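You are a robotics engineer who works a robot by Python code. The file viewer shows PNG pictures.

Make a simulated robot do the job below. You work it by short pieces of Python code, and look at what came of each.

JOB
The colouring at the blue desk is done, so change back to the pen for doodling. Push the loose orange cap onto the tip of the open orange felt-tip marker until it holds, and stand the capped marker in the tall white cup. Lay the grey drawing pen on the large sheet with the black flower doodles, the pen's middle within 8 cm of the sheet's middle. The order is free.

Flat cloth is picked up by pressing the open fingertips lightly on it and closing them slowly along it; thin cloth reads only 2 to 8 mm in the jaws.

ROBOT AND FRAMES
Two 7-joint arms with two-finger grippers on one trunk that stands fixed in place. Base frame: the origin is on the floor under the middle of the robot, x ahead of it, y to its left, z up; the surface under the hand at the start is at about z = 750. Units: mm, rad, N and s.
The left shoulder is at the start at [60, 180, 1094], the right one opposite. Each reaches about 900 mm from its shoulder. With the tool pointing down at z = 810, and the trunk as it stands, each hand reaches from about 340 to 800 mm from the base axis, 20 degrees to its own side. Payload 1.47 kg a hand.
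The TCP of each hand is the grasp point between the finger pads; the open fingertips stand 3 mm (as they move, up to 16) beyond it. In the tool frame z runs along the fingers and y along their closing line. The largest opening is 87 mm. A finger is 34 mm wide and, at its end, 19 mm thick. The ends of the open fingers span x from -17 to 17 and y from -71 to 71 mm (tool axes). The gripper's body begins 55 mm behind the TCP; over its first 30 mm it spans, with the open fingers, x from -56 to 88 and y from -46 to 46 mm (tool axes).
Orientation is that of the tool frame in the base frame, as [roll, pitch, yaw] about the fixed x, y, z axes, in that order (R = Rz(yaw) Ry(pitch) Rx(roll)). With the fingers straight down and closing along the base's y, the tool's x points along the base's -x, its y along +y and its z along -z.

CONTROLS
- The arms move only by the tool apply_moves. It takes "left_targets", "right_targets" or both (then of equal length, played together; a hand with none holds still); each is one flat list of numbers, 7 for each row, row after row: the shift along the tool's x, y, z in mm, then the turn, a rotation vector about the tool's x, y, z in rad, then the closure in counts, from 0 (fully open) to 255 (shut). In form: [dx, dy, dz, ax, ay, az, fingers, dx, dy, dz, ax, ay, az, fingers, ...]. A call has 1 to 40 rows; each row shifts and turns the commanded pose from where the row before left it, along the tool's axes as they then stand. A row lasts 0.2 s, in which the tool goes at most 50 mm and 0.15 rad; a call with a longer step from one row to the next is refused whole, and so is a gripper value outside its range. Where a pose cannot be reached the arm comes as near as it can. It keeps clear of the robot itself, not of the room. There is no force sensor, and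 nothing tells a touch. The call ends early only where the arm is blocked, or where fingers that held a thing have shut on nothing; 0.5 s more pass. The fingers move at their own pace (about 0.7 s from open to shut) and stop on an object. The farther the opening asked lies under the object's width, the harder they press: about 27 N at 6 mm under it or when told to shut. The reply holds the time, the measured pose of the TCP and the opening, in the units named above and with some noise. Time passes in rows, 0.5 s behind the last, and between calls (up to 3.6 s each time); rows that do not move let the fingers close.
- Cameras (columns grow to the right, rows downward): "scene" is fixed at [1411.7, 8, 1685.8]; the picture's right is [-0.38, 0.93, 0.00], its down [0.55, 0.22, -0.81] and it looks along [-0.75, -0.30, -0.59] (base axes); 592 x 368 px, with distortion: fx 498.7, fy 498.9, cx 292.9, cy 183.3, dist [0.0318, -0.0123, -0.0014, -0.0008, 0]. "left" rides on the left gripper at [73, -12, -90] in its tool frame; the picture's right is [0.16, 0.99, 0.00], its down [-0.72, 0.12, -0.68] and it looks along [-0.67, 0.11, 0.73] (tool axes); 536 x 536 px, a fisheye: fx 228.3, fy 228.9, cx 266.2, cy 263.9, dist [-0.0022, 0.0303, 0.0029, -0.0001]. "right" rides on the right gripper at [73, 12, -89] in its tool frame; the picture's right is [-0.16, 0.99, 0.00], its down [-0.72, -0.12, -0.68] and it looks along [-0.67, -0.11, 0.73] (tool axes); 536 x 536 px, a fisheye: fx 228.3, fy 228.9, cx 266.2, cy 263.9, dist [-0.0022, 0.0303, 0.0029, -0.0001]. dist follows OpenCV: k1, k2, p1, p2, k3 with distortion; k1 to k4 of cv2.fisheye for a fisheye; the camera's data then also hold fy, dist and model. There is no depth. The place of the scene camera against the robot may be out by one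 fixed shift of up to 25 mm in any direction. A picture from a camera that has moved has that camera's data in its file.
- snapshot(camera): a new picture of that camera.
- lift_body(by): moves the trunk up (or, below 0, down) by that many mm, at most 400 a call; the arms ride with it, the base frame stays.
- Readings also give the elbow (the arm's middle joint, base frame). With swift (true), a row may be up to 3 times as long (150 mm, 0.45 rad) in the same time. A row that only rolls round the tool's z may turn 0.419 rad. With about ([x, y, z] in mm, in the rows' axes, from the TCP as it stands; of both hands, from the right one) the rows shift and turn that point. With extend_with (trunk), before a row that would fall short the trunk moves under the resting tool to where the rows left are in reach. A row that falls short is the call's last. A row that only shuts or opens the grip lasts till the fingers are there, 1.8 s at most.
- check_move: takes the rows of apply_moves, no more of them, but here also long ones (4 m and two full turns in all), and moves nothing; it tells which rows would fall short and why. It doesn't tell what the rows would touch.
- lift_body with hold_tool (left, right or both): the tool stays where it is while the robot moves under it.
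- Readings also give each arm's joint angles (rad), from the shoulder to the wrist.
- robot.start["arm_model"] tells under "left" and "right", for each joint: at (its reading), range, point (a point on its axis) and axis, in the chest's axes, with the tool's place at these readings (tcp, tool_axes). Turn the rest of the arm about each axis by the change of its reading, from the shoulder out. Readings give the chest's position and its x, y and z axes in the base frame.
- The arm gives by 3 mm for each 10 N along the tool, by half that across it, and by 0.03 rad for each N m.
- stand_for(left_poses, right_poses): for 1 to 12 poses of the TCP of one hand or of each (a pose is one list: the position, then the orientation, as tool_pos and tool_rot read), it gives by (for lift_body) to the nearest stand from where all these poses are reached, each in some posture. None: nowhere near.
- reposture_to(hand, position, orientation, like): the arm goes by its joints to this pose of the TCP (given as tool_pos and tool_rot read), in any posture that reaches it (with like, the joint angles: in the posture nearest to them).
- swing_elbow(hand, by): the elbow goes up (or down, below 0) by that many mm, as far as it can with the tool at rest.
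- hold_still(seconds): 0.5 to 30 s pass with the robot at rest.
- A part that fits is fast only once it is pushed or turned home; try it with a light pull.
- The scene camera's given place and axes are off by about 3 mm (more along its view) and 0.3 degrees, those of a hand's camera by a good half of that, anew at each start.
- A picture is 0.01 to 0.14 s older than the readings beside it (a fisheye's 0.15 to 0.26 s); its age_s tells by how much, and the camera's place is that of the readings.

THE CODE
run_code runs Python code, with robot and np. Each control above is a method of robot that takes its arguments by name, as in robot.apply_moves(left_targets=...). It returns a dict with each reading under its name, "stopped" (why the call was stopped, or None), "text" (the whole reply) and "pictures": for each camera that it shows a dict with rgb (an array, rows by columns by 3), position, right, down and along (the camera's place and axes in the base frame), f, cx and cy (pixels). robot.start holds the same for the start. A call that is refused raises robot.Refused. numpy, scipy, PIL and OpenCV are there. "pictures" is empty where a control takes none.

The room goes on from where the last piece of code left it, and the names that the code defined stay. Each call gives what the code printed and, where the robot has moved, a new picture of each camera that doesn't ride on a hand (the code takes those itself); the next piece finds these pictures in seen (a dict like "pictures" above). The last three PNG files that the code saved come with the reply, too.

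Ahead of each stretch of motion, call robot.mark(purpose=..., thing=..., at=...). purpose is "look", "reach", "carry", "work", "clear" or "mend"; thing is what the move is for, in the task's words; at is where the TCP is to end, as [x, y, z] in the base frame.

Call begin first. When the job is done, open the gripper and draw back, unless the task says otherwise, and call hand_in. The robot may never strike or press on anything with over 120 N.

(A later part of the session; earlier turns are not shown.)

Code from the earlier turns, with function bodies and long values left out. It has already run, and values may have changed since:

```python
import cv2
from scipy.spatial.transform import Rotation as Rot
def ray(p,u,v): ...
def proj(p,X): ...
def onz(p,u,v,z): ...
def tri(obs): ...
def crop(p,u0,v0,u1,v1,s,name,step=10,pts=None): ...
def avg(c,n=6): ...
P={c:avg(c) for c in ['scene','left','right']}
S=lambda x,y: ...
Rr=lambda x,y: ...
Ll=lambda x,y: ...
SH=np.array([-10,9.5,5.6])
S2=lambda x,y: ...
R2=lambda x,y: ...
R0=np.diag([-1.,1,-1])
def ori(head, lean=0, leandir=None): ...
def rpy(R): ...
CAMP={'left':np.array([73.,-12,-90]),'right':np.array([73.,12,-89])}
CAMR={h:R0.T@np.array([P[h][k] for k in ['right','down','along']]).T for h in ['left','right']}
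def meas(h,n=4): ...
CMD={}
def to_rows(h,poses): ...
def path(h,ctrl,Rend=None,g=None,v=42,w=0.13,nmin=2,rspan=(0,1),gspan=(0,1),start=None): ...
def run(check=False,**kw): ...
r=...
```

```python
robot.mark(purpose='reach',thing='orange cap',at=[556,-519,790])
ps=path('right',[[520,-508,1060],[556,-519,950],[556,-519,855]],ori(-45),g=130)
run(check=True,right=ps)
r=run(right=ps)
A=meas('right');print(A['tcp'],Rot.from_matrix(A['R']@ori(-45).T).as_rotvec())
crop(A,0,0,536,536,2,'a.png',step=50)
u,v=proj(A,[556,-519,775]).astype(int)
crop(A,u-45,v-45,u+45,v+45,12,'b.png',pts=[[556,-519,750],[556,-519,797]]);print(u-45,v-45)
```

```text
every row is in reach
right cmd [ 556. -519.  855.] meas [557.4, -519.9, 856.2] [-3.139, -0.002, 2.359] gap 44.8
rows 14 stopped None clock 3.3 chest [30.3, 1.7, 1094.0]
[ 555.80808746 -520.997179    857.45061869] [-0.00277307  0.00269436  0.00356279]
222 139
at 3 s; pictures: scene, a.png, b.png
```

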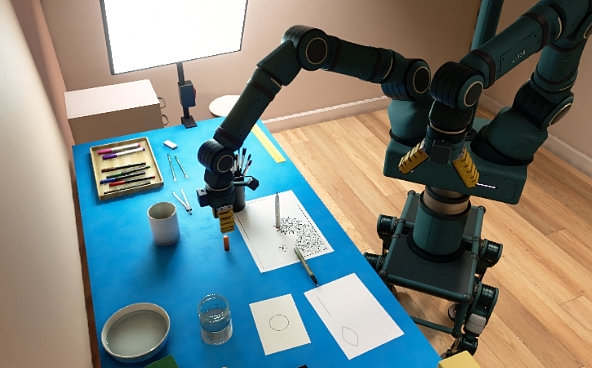

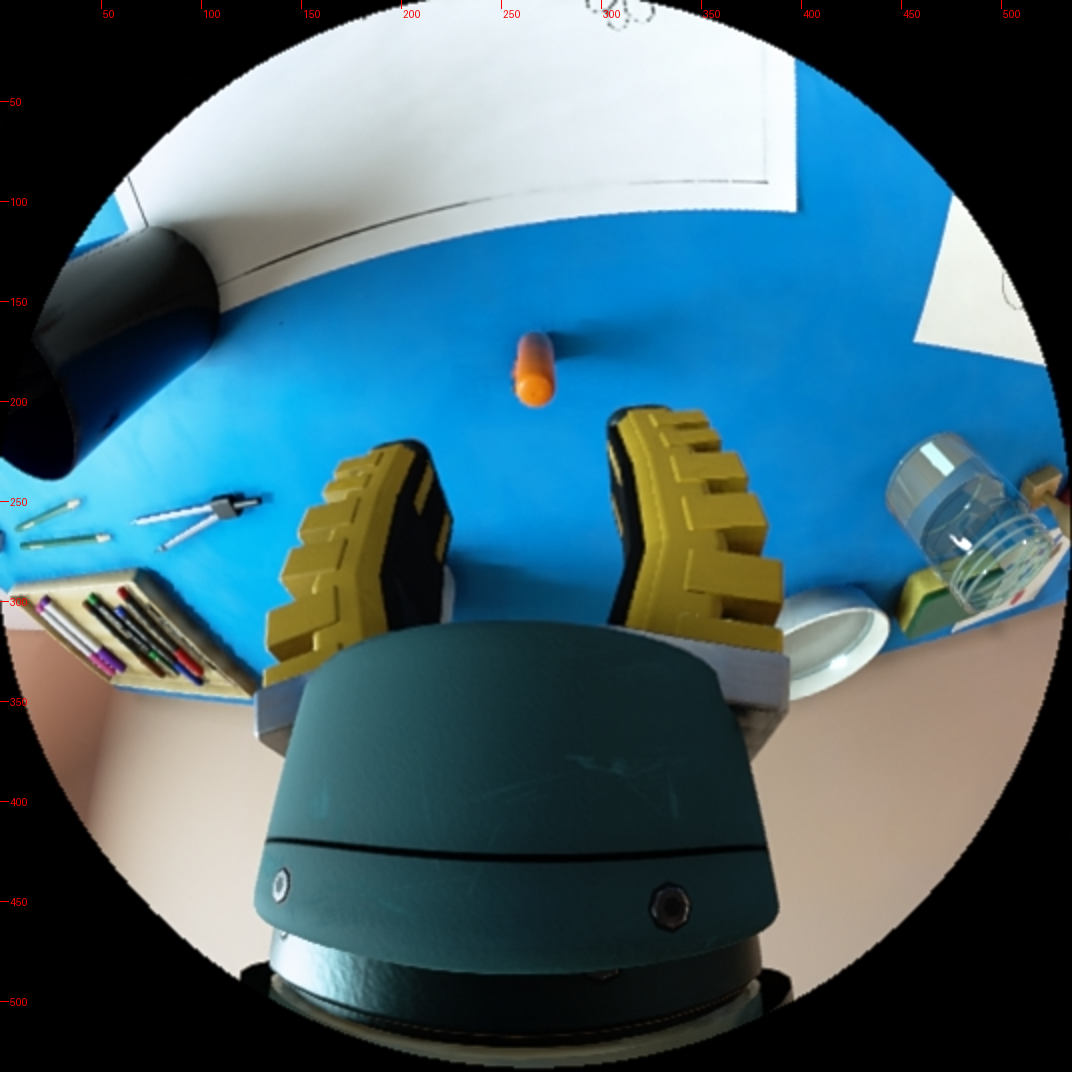

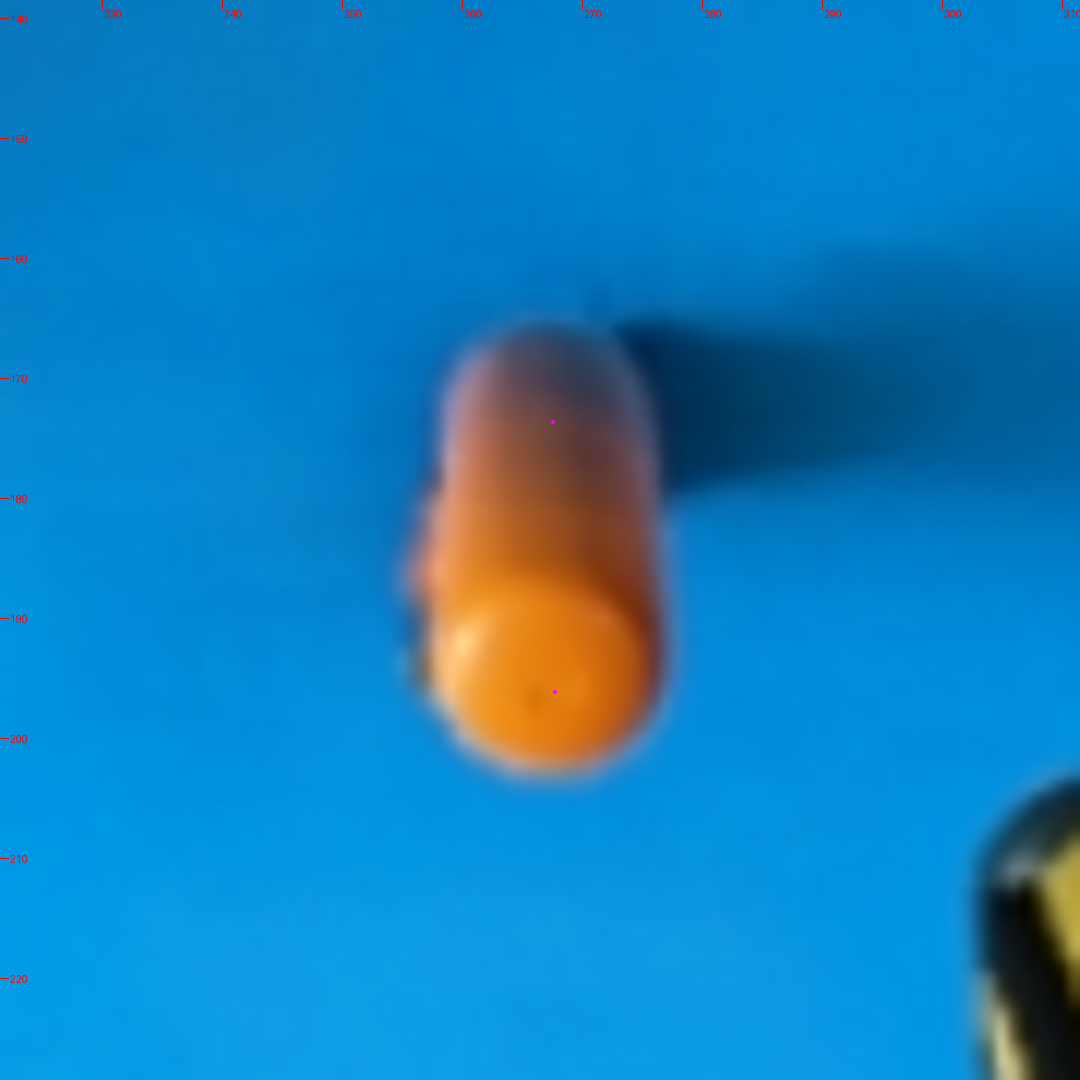

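```python
print(r['text']); print({k:(v['position']) for k,v in r['pictures'].items()})
def fk(h,q,chest=np.array([30.3,1.7,1094.])):
    m=robot.start['arm_model'][h]; R=np.eye(3);t=np.zeros(3)
    for i in range(7):
        Ri=Rot.from_rotvec(np.array(m['axis'][i])*(q[i]-m['at'][i])).as_matrix();p=np.array(m['point'][i])
        t=t+R@(p-Ri@p);R=R@Ri
    return chest+t+R@np.array(m['tcp']),R@np.array(m['tool_axes']).T
print(fk('right',r['right_joint angles']))
crop(A,170,180,360,330,6,'a.png')
def intool(p,u,v,axis,val):
    o,d=ray(p,u,v);o=p['R'].T@(o-p['tcp']);d=p['R'].T@d
    return o+d*(val-o[axis])/d[axis]
print('c1',onz(A,797/2-.5,212/2-.5,750),tri([(A,797/2-.5,212/2-.5),Rr(677,882)]))
```

```text
clock: 3.3
left_tool_pos: [561.5, -19.8, 1129.7]
left_tool_rot: [-3.141, 0.0, -3.142]
left_finger_gap: 87.1
left_joint angles: [-0.515, 0.654, -0.044, 1.396, -0.297, 1.271, 0.592]
left_elbow: [279.5, 154.4, 1386.4]
right_tool_pos: [557.4, -519.9, 856.2]
right_tool_rot: [-3.139, -0.002, 2.359]
right_finger_gap: 44.8
right_joint angles: [0.49, 0.836, -0.176, 1.293, -0.215, 0.834, 0.318]
right_elbow: [319.6, -390.2, 1248.8]
right joints allow a turn about the tool's z of: [3.316, -3.665]
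trunk travel left (down, up): [-93.0, 137.0]
chest position: [30.3, 1.7, 1094.0]
chest axes: [[1.0, 0.0, 0.0001], [0.0, 1.0, 0.0], [-0.0001, 0.0, 1.0]]
{}
(array([ 557.41248813, -517.85362441,  856.35110143]), array([[-7.08518911e-01,  7.05688315e-01, -2.22816132e-03],
       [ 7.05689717e-01,  7.08520986e-01,  2.11124602e-04],
       [ 1.72768722e-03, -1.42280476e-03, -9.99997495e-01]]))
c1 [ 601.98495252 -394.20315493  750.        ] (array([ 599.6, -395.9,  756.1]), [0.4, 0.4])
at 3 s; pictures: a.png
```

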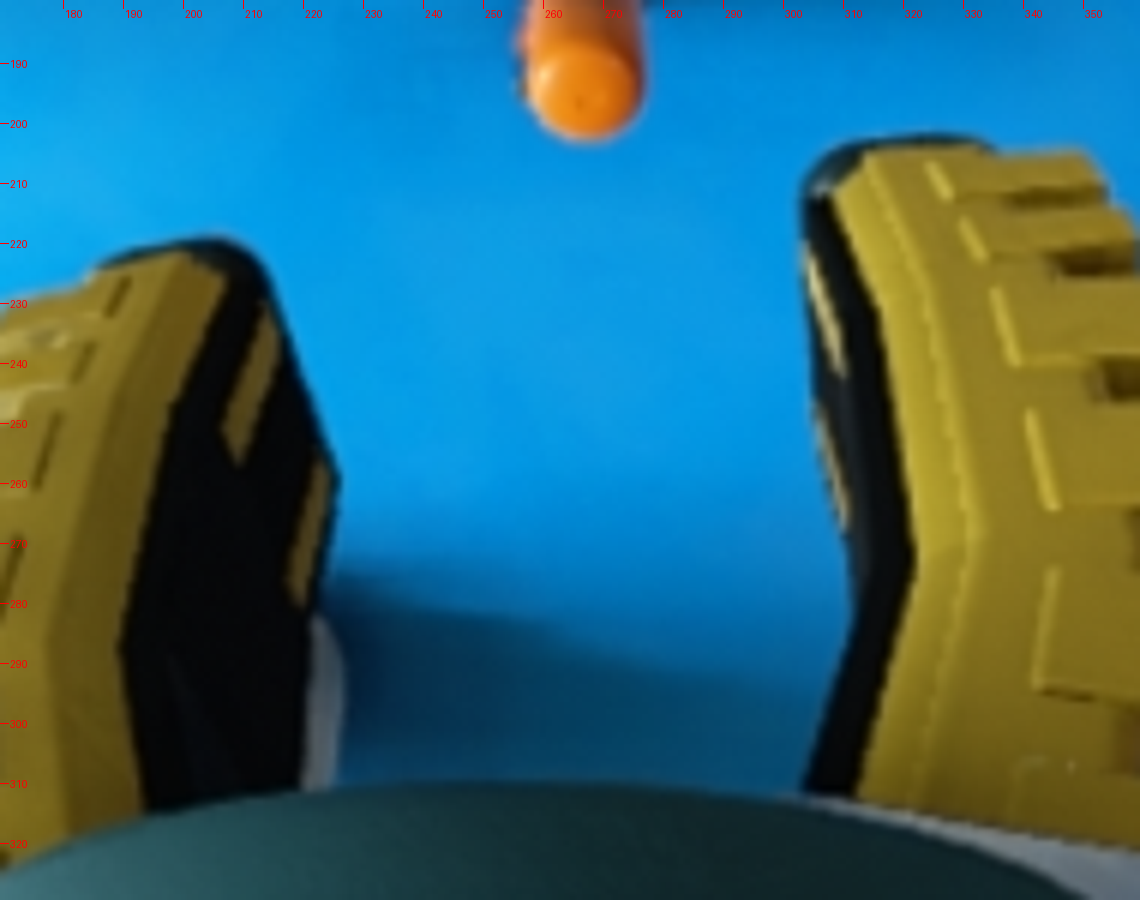

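```python
def mirror(p,a,b):
    o1,d1=ray(p,*a);o2,d2=ray(p,*b);T=lambda o,d:(p['R'].T@(o-p['tcp']),p['R'].T@d)
    o1,d1=T(o1,d1);o2,d2=T(o2,d2);m=np.array([1,-1,1]);o1=o1*m;d1=d1*m
    M1=np.eye(3)-np.outer(d1,d1);M2=np.eye(3)-np.outer(d2,d2);X=np.linalg.solve(M1+M2,M1@o1+M2@o2)
    return X.round(1),np.linalg.norm(M1@(X-o1)).round(2)
F=lambda x,y:(170+x/6-.5,180+y/6-.5)
print('kink',mirror(A,F(120,650),F(917,552)))
print('tip yellow',mirror(A,F(224,278),F(832,190)))
print('tip yellow2',mirror(A,F(186,253),F(865,155)))
print('mid',mirror(A,F(170,400),F(877,305)))
print('stripe',mirror(A,F(240,463),F(843,378)),mirror(A,F(266,300),F(806,243)))
print('stripe2',mirror(A,F(303,605),F(848,530)),mirror(A,F(320,455),F(817,405)))
from scipy.ndimage import map_coordinates,gaussian_filter
from scipy.optimize import least_squares
def contour(p,box,fn,lev,s=8):
    u0,v0,u1,v1=box; im=fn(p['rgb'].astype(float))[v0:v1,u0:u1]
    big=cv2.resize(im,None,fx=s,fy=s,interpolation=cv2.INTER_CUBIC)
    cs,_=cv2.findContours((big>lev).astype(np.uint8),cv2.RETR_EXTERNAL,cv2.CHAIN_APPROX_NONE)
    c=max(cs,key=cv2.contourArea)[:,0,:].astype(float)
    return (c+.5)/s-.5+[u0,v0]
c=contour(A,(245,155,290,210),lambda a:a[...,0],45)
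bot=c[c[:,1]<171.5]
W=np.array([onz(A,u,v,750)[:2] for u,v in bot])
f=least_squares(lambda x:np.linalg.norm(W-x[:2],axis=1)-x[2],[556,-519,7]);print('cap base',f.x)
G=lambda x,y:(222+x/12-.5,139+y/12-.5)
for z in [790,794,797]: print(z,[onz(A,*G(*a),z).round(1) for a in [(430,670),(670,665),(550,778),(537,700)]])
```

```text
kink (array([ 23.7,  21.2, -41.8]), np.float64(0.29))
tip yellow (array([24.5, 21.9, -7.1]), np.float64(0.05))
tip yellow2 (array([26.5, 24.5, -6.1]), np.float64(0.02))
mid (array([ 24.7,  22.5, -21.5]), np.float64(0.02))
stripe (array([ 17.5,  20.5, -19.4]), np.float64(0.29)) (array([20.8, 19.8, -6.4]), np.float64(0.65))
stripe2 (array([  2.9,  20.5, -18.9]), np.float64(0.49)) (array([ 6. , 19.8, -6.7]), np.float64(0.47))
cap base [ 555.963269   -521.60595114    9.05502077]
790 [array([ 550.8, -525. ,  790. ]), array([ 562.6, -515.9,  790. ]), array([ 561.4, -526.8,  790. ]), array([ 557.4, -522.8,  790. ])]
794 [array([ 549.8, -523.4,  794. ]), array([ 561.4, -514.5,  794. ]), array([ 560.1, -525.1,  794. ]), array([ 556.3, -521.2,  794. ])]
797 [array([ 549.1, -522.1,  797. ]), array([ 560.4, -513.4,  797. ]), array([ 559.2, -523.9,  797. ]), array([ 555.4, -520. ,  797. ])]
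at 3 s; pictures: none, as the robot has not moved
```

```python
tg=CMD['right'][0]+[0.7,2.6,-78]
robot.mark(purpose='reach',thing='orange cap',at=[float(x) for x in tg])
r=run(right=path('right',[tg+[0,0,40],tg],g=160,v=25))
B=meas('right');print(B['tcp'],Rot.from_matrix(B['R']@ori(-45).T).as_rotvec())
crop(B,190,180,350,330,7,'a.png',pts=[[555.6,-519,750],[555.6,-519,796]])
```

```text
right cmd [ 556.7 -516.4  777. ] meas [559.0, -518.5, 778.0] [3.137, -0.001, 2.358] gap 33.5
rows 5 stopped None clock 4.7 chest [30.3, 1.7, 1094.0]
[ 557.17114368 -517.37804387  778.44261312] [ 0.00213163 -0.00392572  0.00314181]
at 5 s; pictures: scene, a.png
```

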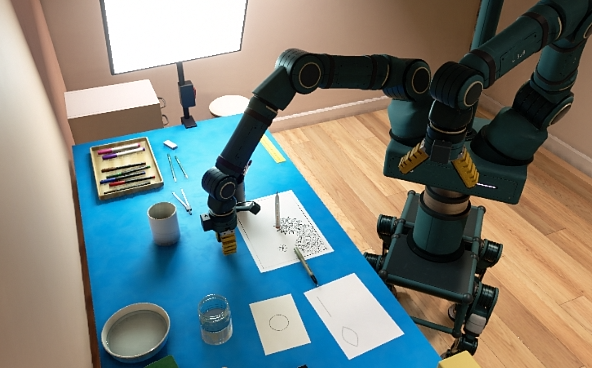

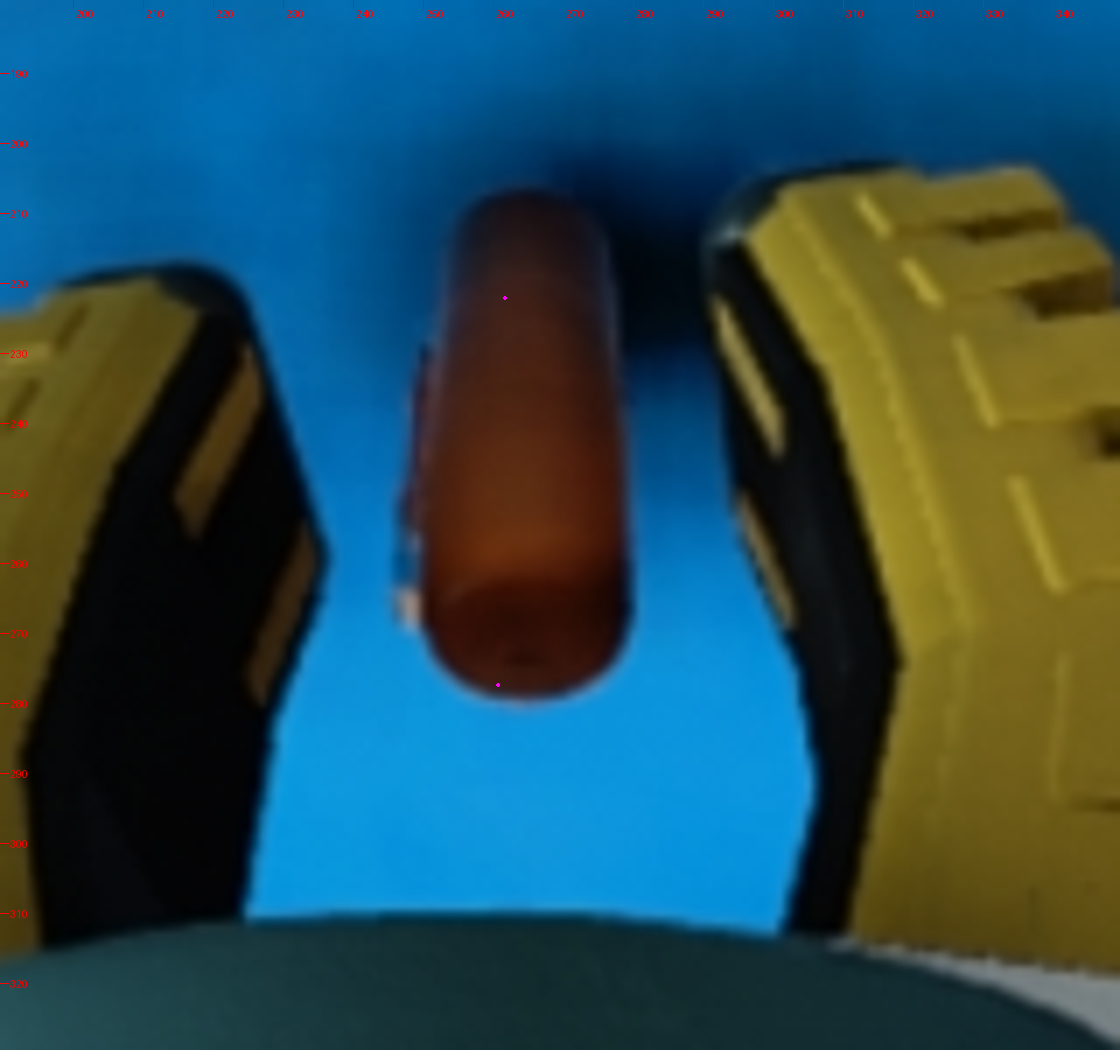

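```python
CP=np.array([73,13.5,-89.5])
def setpose(p,pos,rot):
    p=dict(p);R=Rot.from_euler('xyz',rot).as_matrix();p['R']=R;p['tcp']=np.array(pos,float);p['position']=p['tcp']+R@CP
    M=R@CAMR['right'];p['right'],p['down'],p['along']=M.T
    return p
A2=setpose(A,[557.4,-519.9,856.2],[-3.139,-0.002,2.359]);B2=setpose(B,r['right_tool_pos'],r['right_tool_rot'])
S0=setpose(P['right'],robot.start['right_tool_pos'],robot.start['right_tool_rot'])
H=lambda x,y:(190+x/7-.5,180+y/7-.5)
print('vent',tri([(A2,*G(537,700)),(B2,*H(522,657))]),tri([(A,*G(537,700)),(B,*H(522,657))]))
print('kink',mirror(B2,H(24,755),H(903,662)),'stripe',mirror(B2,H(194,537),H(783,458)),mirror(B2,H(264,705),H(793,630)),'tip',mirror(B2,H(198,315),H(745,228)))
# cap axis depth from silhouettes
for p,fn,pairs in [(A2,G,[((430,670),(670,665))]),(B2,H,[((421,600),(634,600)),((445,270),(615,270))])]:
    for a,b in pairs:
        d1=ray(p,*fn(*a))[1];d2=ray(p,*fn(*b))[1];print('ang',np.arccos(d1@d2))
        m=(np.array(fn(*a))+fn(*b))/2; X=intool(p,*m,0,0);print(X,np.linalg.norm(X-CP)*np.arccos(d1@d2))
print('near rim',tri([(A2,*G(548,322)),(B2,*H(528,187))]),onz(A2,*G(548,322),750),onz(B2,*H(528,187),750))
crop(B,0,0,536,536,2,'a.png',step=50)
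def gam(p,g=0.5):
    q=dict(p);q['rgb']=(255*(p['rgb']/255.)**g).astype(np.uint8);return q
crop(gam(B),220,195,310,285,12,'b.png')
```

```text
vent (array([ 559.3, -518.4,  793.6]), [0.6, 0.6]) (array([ 558.7, -522.6,  788.8]), [1.2, 1.2])
kink (array([ 17.3,  22.4, -36.6]), np.float64(0.05)) stripe (array([ 10.4,  19.1, -11.9]), np.float64(0.15)) (array([ -5.7,  19. , -11.3]), np.float64(0.54)) tip (array([18.5, 18.9,  2.5]), np.float64(0.3))
ang 0.0862638970812811
[ 0.          2.8202257  66.27321549] 14.868541054731567
ang 0.13327362593514158
[  0.           1.24790168 -10.49460502] 14.42865745579039
ang 0.10566482607286913
[ 0.          1.31584531 32.06218715] 15.038157377731395
near rim (array([ 554.5, -510.9,  746.3]), [0.4, 0.4]) [ 553.41444821 -510.14766227  750.        ] [ 553.689856   -508.99556734  750.        ]
at 5 s; pictures: a.png, b.png
```

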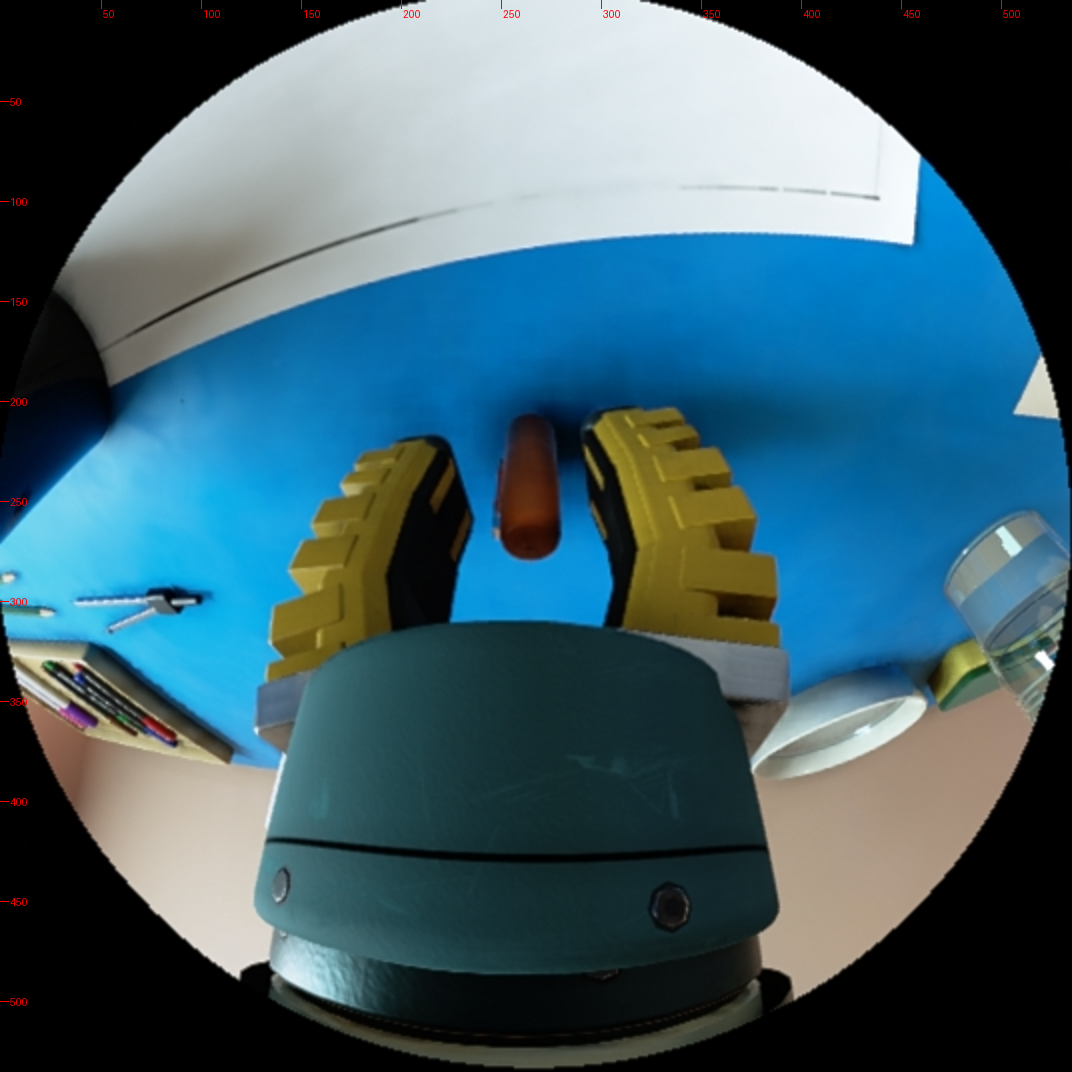

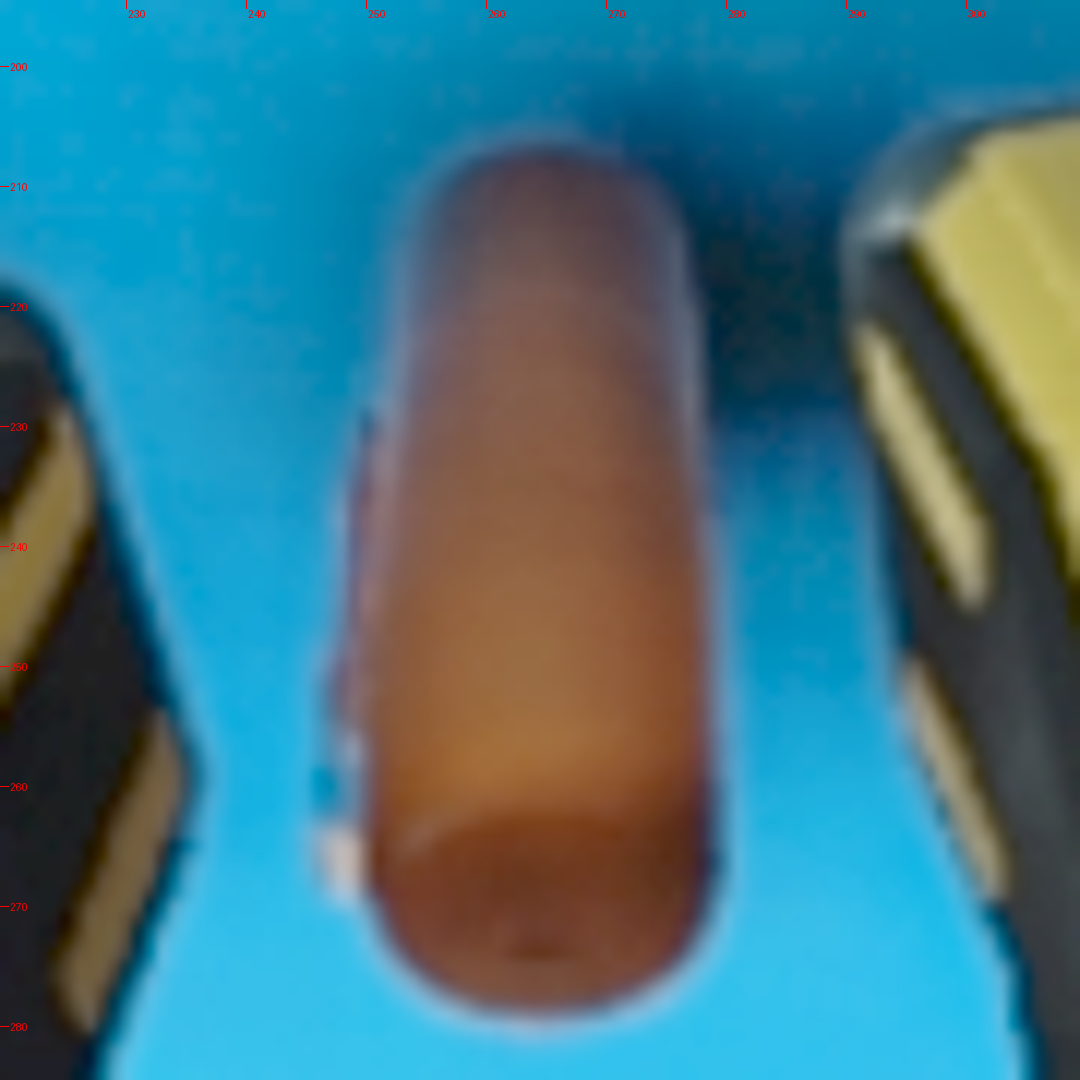

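```python
p0,Rc,g0=CMD['right'];p1=p0+Rc@[0,0.9,0]
robot.mark(purpose='reach',thing='orange cap',at=[float(x) for x in p1])
r=run(right=[(p1,Rc,180),(p1,Rc,198),(p1,Rc,214),(p1,Rc,255)])
C=meas('right');C2=setpose(C,r['right_tool_pos'],r['right_tool_rot']);print(C['tcp'])
crop(gam(C),205,180,325,300,9,'b.png')
```

```text
right cmd [ 557.3 -515.8  777. ] meas [558.8, -516.8, 778.8] [3.137, -0.001, 2.358] gap 2.0
rows 4 stopped None clock 6.5 chest [30.2, 1.8, 1094.0]
[ 557.67269037 -517.47690993  779.14470128]
at 6 s; pictures: scene, b.png
```

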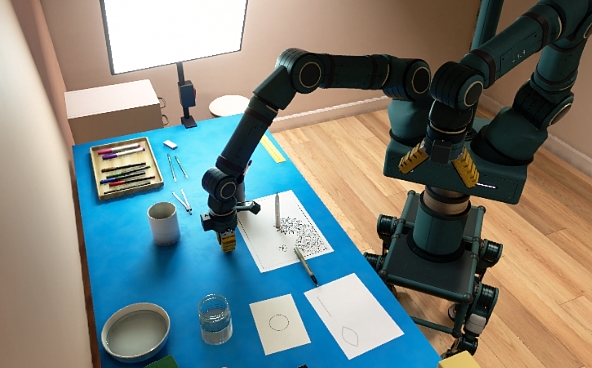

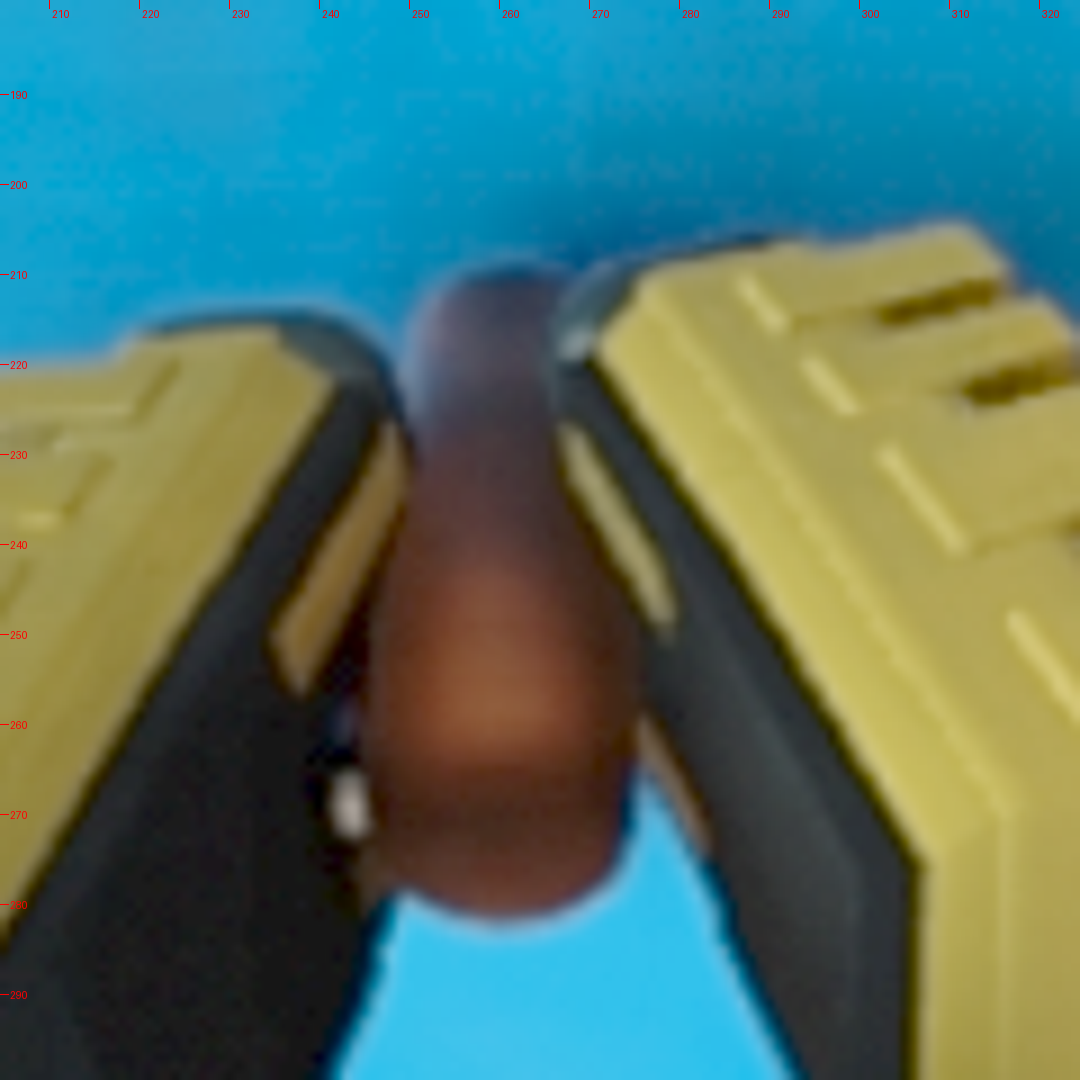

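```python
crop(gam(C,0.7),130,150,400,370,4,'a.png',step=20)
J=lambda x,y:(205+x/9-.5,180+y/9-.5)
print('stripe',mirror(C2,J(302,695),J(668,640)),mirror(C2,J(388,422),J(565,422)),'tip',mirror(C2,J(337,380),J(593,348)))
sc=avg('scene');sc['position']=sc['position']+SH
crop(gam(sc,0.7),195,205,265,275,14,'c.png')
print(r['text'])
```

```text
stripe (array([ 10.4,   9. , -13.9]), np.float64(0.22)) (array([14.7,  4.6,  1.1]), np.float64(0.64)) tip (array([18.1,  6.7,  1.5]), np.float64(0.11))
clock: 6.5
left_tool_pos: [561.5, -19.7, 1129.6]
left_tool_rot: [-3.141, 0.0, -3.142]
left_finger_gap: 87.1
left_joint angles: [-0.515, 0.654, -0.044, 1.396, -0.297, 1.271, 0.592]
left_elbow: [279.5, 154.4, 1386.4]
right_tool_pos: [558.8, -516.8, 778.8]
right_tool_rot: [3.137, -0.001, 2.358]
right_finger_gap: 2.0
right_joint angles: [0.529, 0.986, -0.173, 1.236, -0.202, 0.735, 0.311]
right_elbow: [335.7, -397.4, 1196.8]
right joints allow a turn about the tool's z of: [3.316, -3.84]
trunk travel left (down, up): [-93.0, 137.0]
chest position: [30.2, 1.8, 1094.0]
chest axes: [[1.0, 0.0, 0.0001], [0.0, 1.0, -0.0001], [-0.0001, 0.0001, 1.0]]
at 6 s; pictures: a.png, c.png
```

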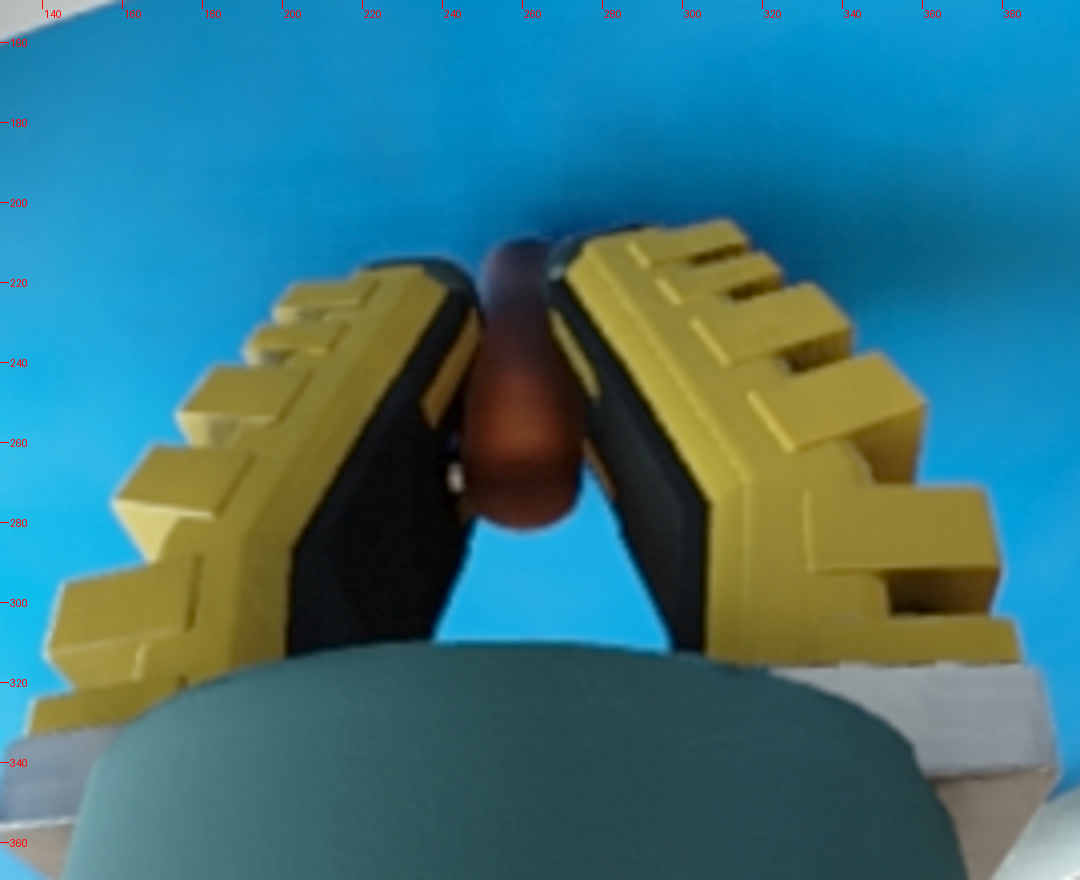

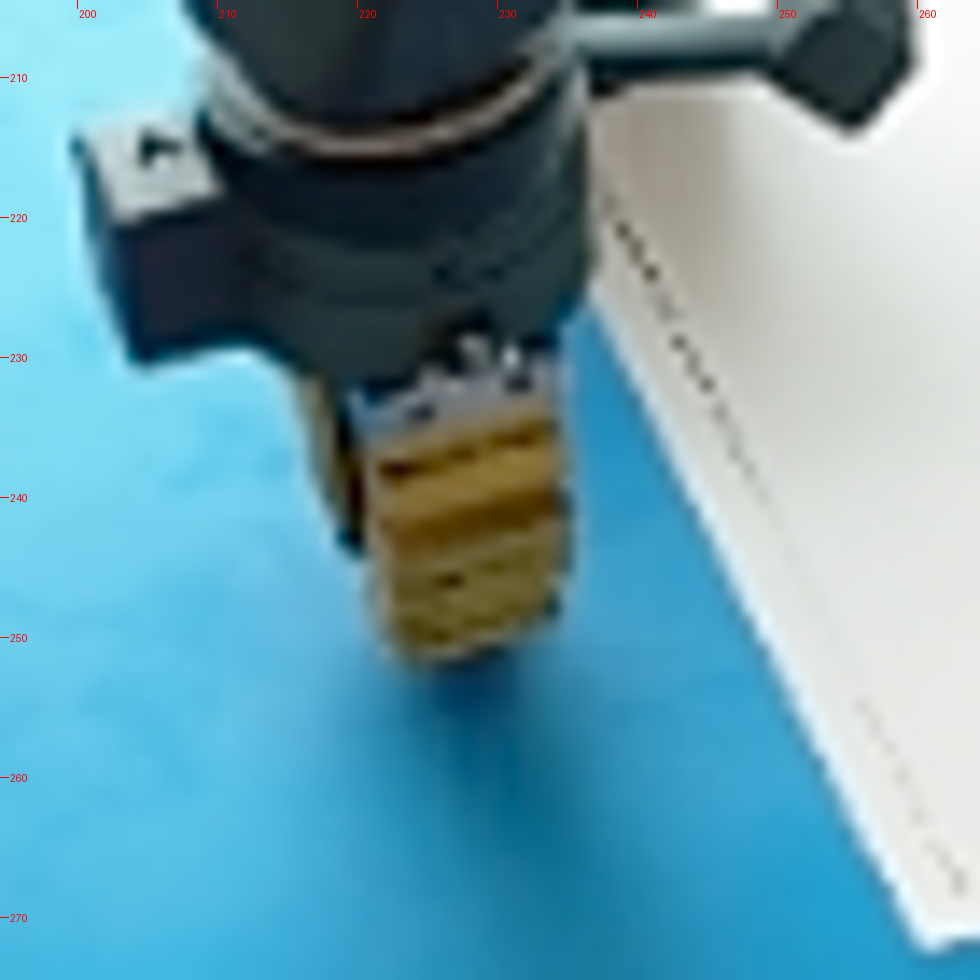

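```python
robot.mark(purpose='carry',thing='orange cap',at=[421,-427,918])
r=run(right=path('right',[[557,-516,850],[535,-502,925],[462,-458,928]]))
D=meas('right');D2=setpose(D,r['right_tool_pos'],r['right_tool_rot']);print(D['tcp'])
crop(D2,0,0,536,536,2,'a.png',step=50)
u,v=proj(D2,[422,-426,840]).astype(int);print(u-45,v-45)
crop(D2,u-45,v-45,u+45,v+45,12,'c.png',pts=[[422,-426,750],[422,-426,878]])
crop(gam(D),205,180,325,300,9,'b.png')
```

```text
right cmd [ 462. -458.  928.] meas [463.4, -457.4, 930.8] [-3.14, -0.003, 2.358] gap 0.8
rows 8 stopped None clock 8.4 chest [30.2, 1.8, 1093.9]
[ 461.91723952 -458.21948255  930.15414147]
198 78
at 8 s; pictures: scene, a.png, c.png, b.png
```

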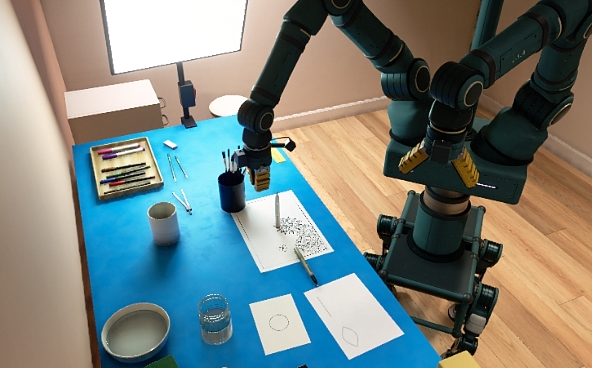

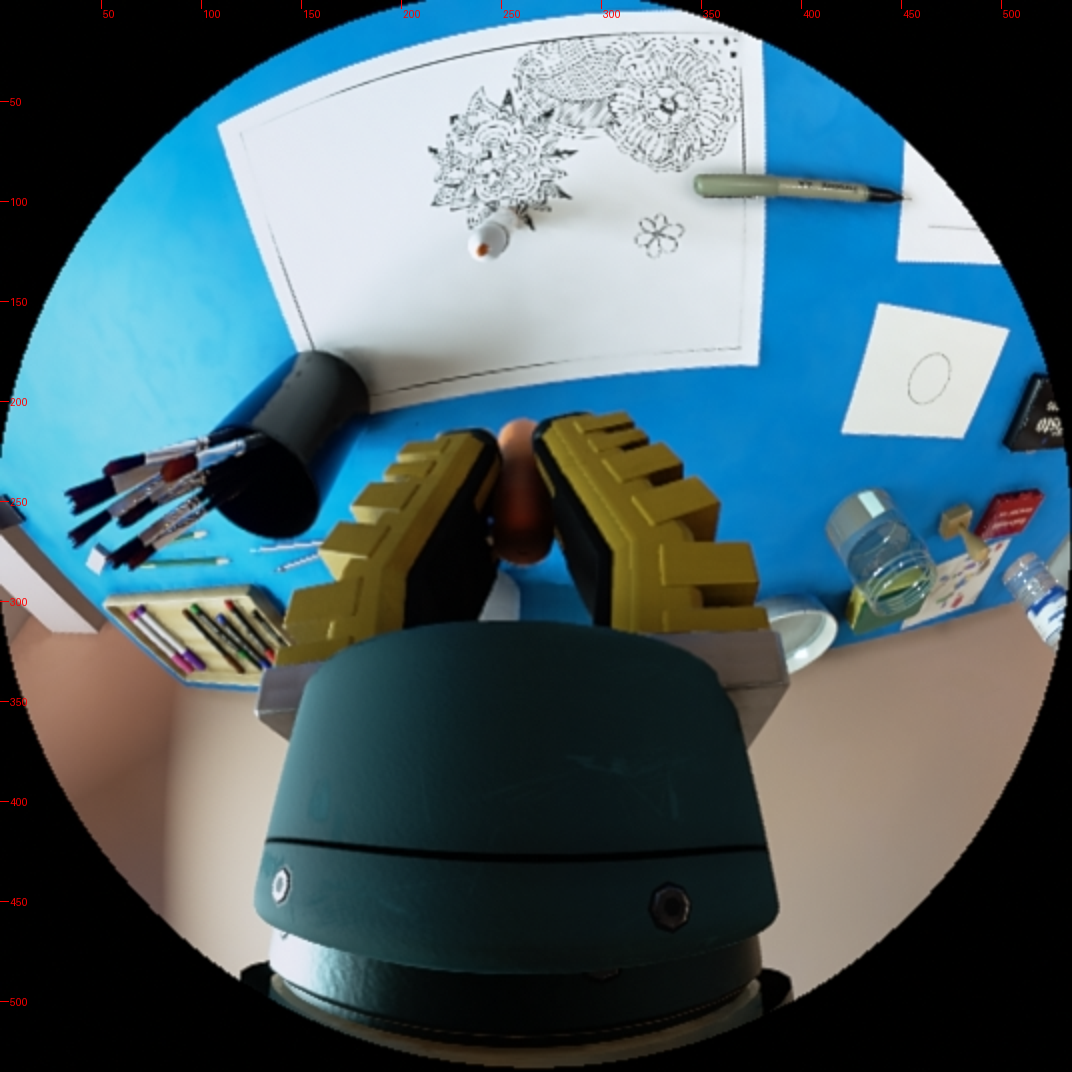

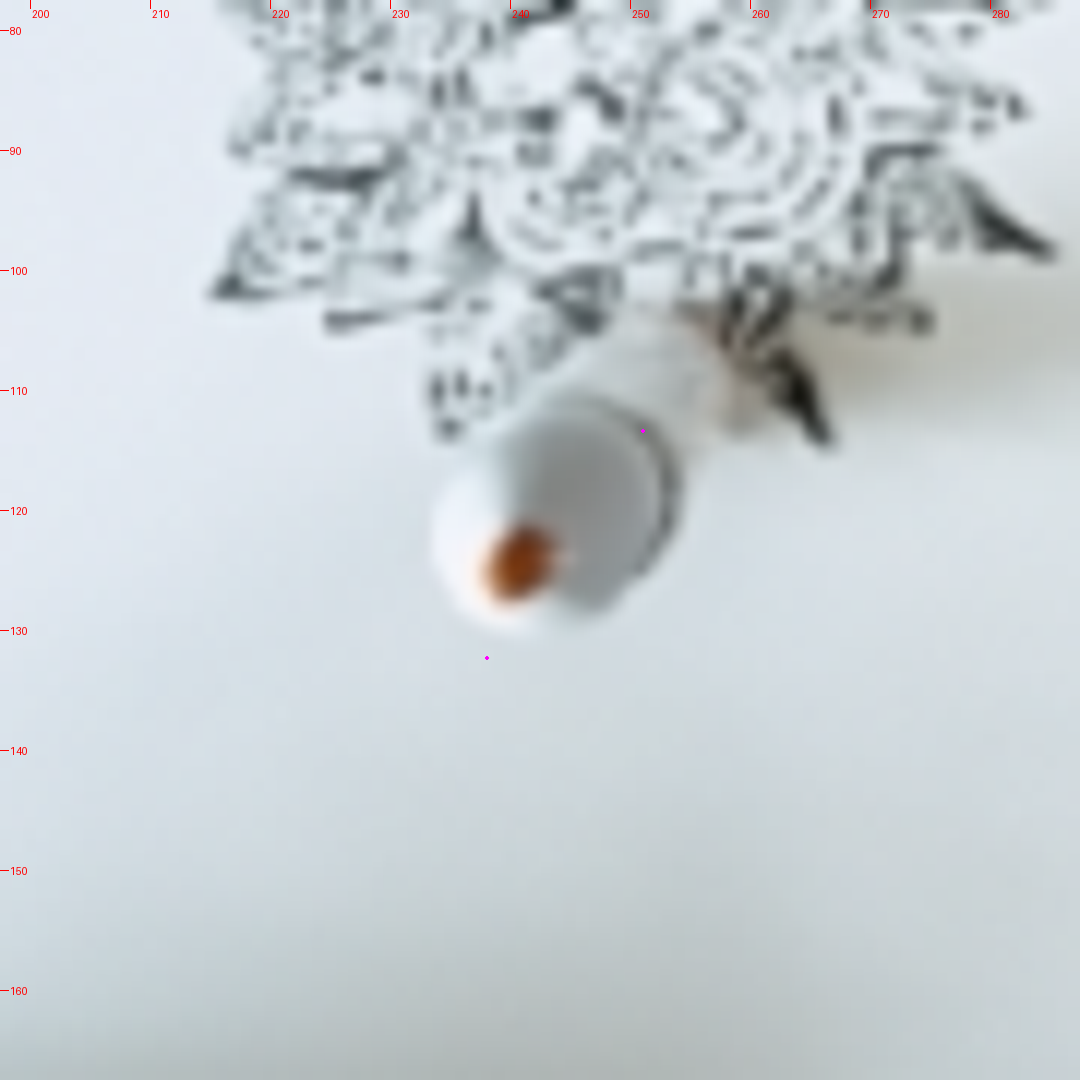

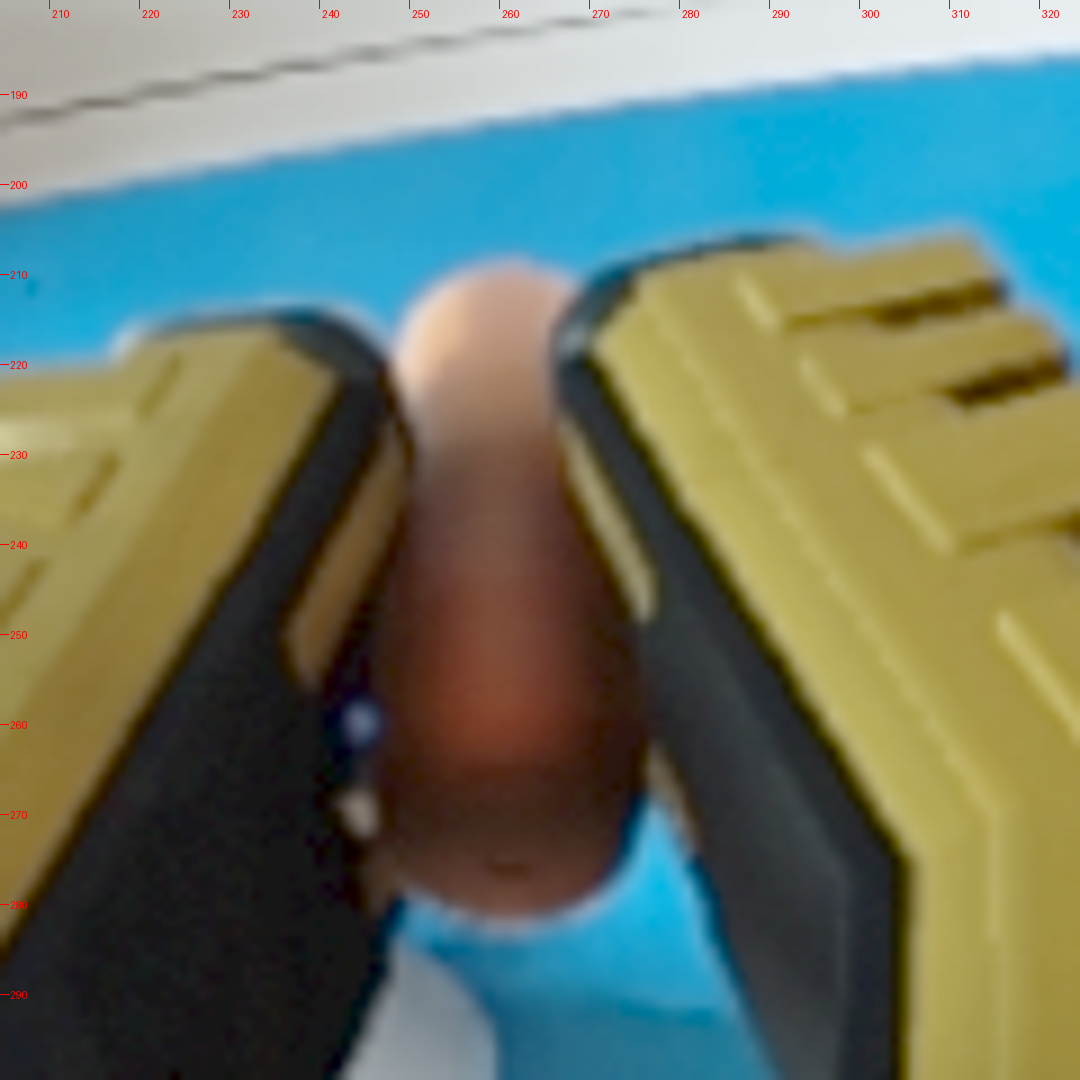

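```python
K_=lambda x,y:(198+x/12-.5,78+y/12-.5)
for z in [868,873,878]: print(z,onz(D2,*K_(520,565),z),onz(D,*K_(520,565),z))
for z in [840,850]: print(z,[onz(D2,*K_(*a),z).round(1) for a in [(432,535),(682,490),(575,392),(540,632),(557,512)]])
def corner(p,u,v,w=4):
    g=p['rgb'][...,0].astype(np.float32)
    c=np.array([[[u,v]]],np.float32)
    return cv2.cornerSubPix(g,c,(w,w),(-1,-1),(3,50,0.001))[0,0].astype(float)
c1={'S':(S0,corner(S0,304.7,227.5)),'A':(A2,corner(A2,398,105.5)),'B':(B2,corner(B2,456.5,122)),'D':(D2,corner(D2,379,182.5))}
c5={'A':(A2,corner(A2,456.5,170)),'B':(B2,corner(B2,506,206)),'D':(D2,corner(D2,420,216.5)),'S':(S0,corner(S0,311.5,255))}
for cc in (c1,c5):
    for k,(p,uv) in cc.items(): print(k,uv,onz(p,*uv,750).round(1))
    print(tri([(p,*uv) for p,uv in cc.values()]),tri([(cc[k][0],*cc[k][1]) for k in 'ABD']))
print('tip S0-D',tri([(S0,*Rr(540,465)[1:]),(D2,*K_(520,565))]))
for x in [0,1,2]:
    print(x,'vent',intool(D2,*J(510,868),0,x).round(1),intool(B2,*H(522,657),0,x).round(1),'rim',intool(D2,*J(512,259),0,x+7.3).round(1),intool(B2,*H(528,187),0,x+7.3).round(1))
```

```text
868 [ 420.61600681 -422.78612847  868.        ] [ 418.01693405 -424.66777307  868.        ]
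873 [ 420.64524543 -421.9209945   873.        ] [ 418.04613597 -423.78920914  873.        ]
878 [ 420.67448406 -421.05586054  878.        ] [ 418.07533789 -422.91064522  878.        ]
840 [array([ 414.7, -429. ,  840. ]), array([ 426. , -417.9,  840. ]), array([ 417. , -416.4,  840. ]), array([ 424. , -430.6,  840. ]), array([ 420.4, -423.5,  840. ])]
850 [array([ 415.1, -427.2,  850. ]), array([ 425.8, -416.7,  850. ]), array([ 417.2, -415.3,  850. ]), array([ 423.8, -428.7,  850. ]), array([ 420.5, -422. ,  850. ])]
S [304.64556885 227.16342163] [ 603.9 -394.   750. ]
A [397.58169556 105.6368103 ] [ 604.3 -392.4  750. ]
B [455.76812744 121.95117188] [ 604.2 -392.6  750. ]
D [378.62542725 182.37876892] [ 602.3 -390.3  750. ]
(array([ 605. , -391.9,  747.9]), [2.0, 0.3, 0.6, 1.9]) (array([ 606.5, -390.5,  745.4]), [0.3, 1.0, 0.9])
A [456.13916016 170.42782593] [ 704.8 -377.8  750. ]
B [506.06607056 206.44488525] [ 702.9 -378.7  750. ]
D [419.98110962 216.17799377] [ 702.7 -374.5  750. ]
S [311.50265503 255.48771667] [ 701.7 -379.7  750. ]
(array([ 706. , -376.9,  747.3]), [1.1, 0.7, 2.7, 2.7]) (array([ 710.8, -374.8,  743.8]), [0.5, 1.1, 1.4])
tip S0-D (array([ 421.5, -423.2,  875.3]), [1.9, 1.9])
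0 vent [  0.   -0.4 -17.3] [  0.    0.9 -15.9] rim [ 7.3  0.2 31.9] [ 7.3  2.3 33.9]
1 vent [  1.   -0.2 -18.3] [  1.    1.1 -16.9] rim [ 8.3  0.4 30.1] [ 8.3  2.5 32. ]
2 vent [  2.   -0.  -19.3] [  2.    1.2 -17.9] rim [ 9.3  0.6 28.2] [ 9.3  2.7 30.2]
at 8 s; pictures: none, as the robot has not moved
```

```python
robot.mark(purpose='carry',thing='orange cap',at=[421,-423,921])
r=run(right=path('right',[[420.4,-423.7,920]],v=20))
E=meas('right');E2=setpose(E,r['right_tool_pos'],r['right_tool_rot']);print(E['tcp'],Rot.from_matrix(E2['R']@ori(-45).T).as_rotvec())
crop(E2,205,130,325,250,9,'b.png',pts=[[420.6,-422.5,747],[420.6,-422.5,873]])
sc=avg('scene');sc['position']=sc['position']+SH
crop(sc,242,160,312,240,13,'c.png')
```

```text
right cmd [ 420.4 -423.7  920. ] meas [421.9, -426.0, 919.0] [-3.14, -0.003, 2.358] gap 0.8
rows 4 stopped None clock 9.5 chest [30.3, 1.7, 1093.9]
[ 420.47482349 -424.3703034   921.20348143] [0.00099221 0.00324839 0.0018079 ]
at 9 s; pictures: scene, b.png, c.png
```

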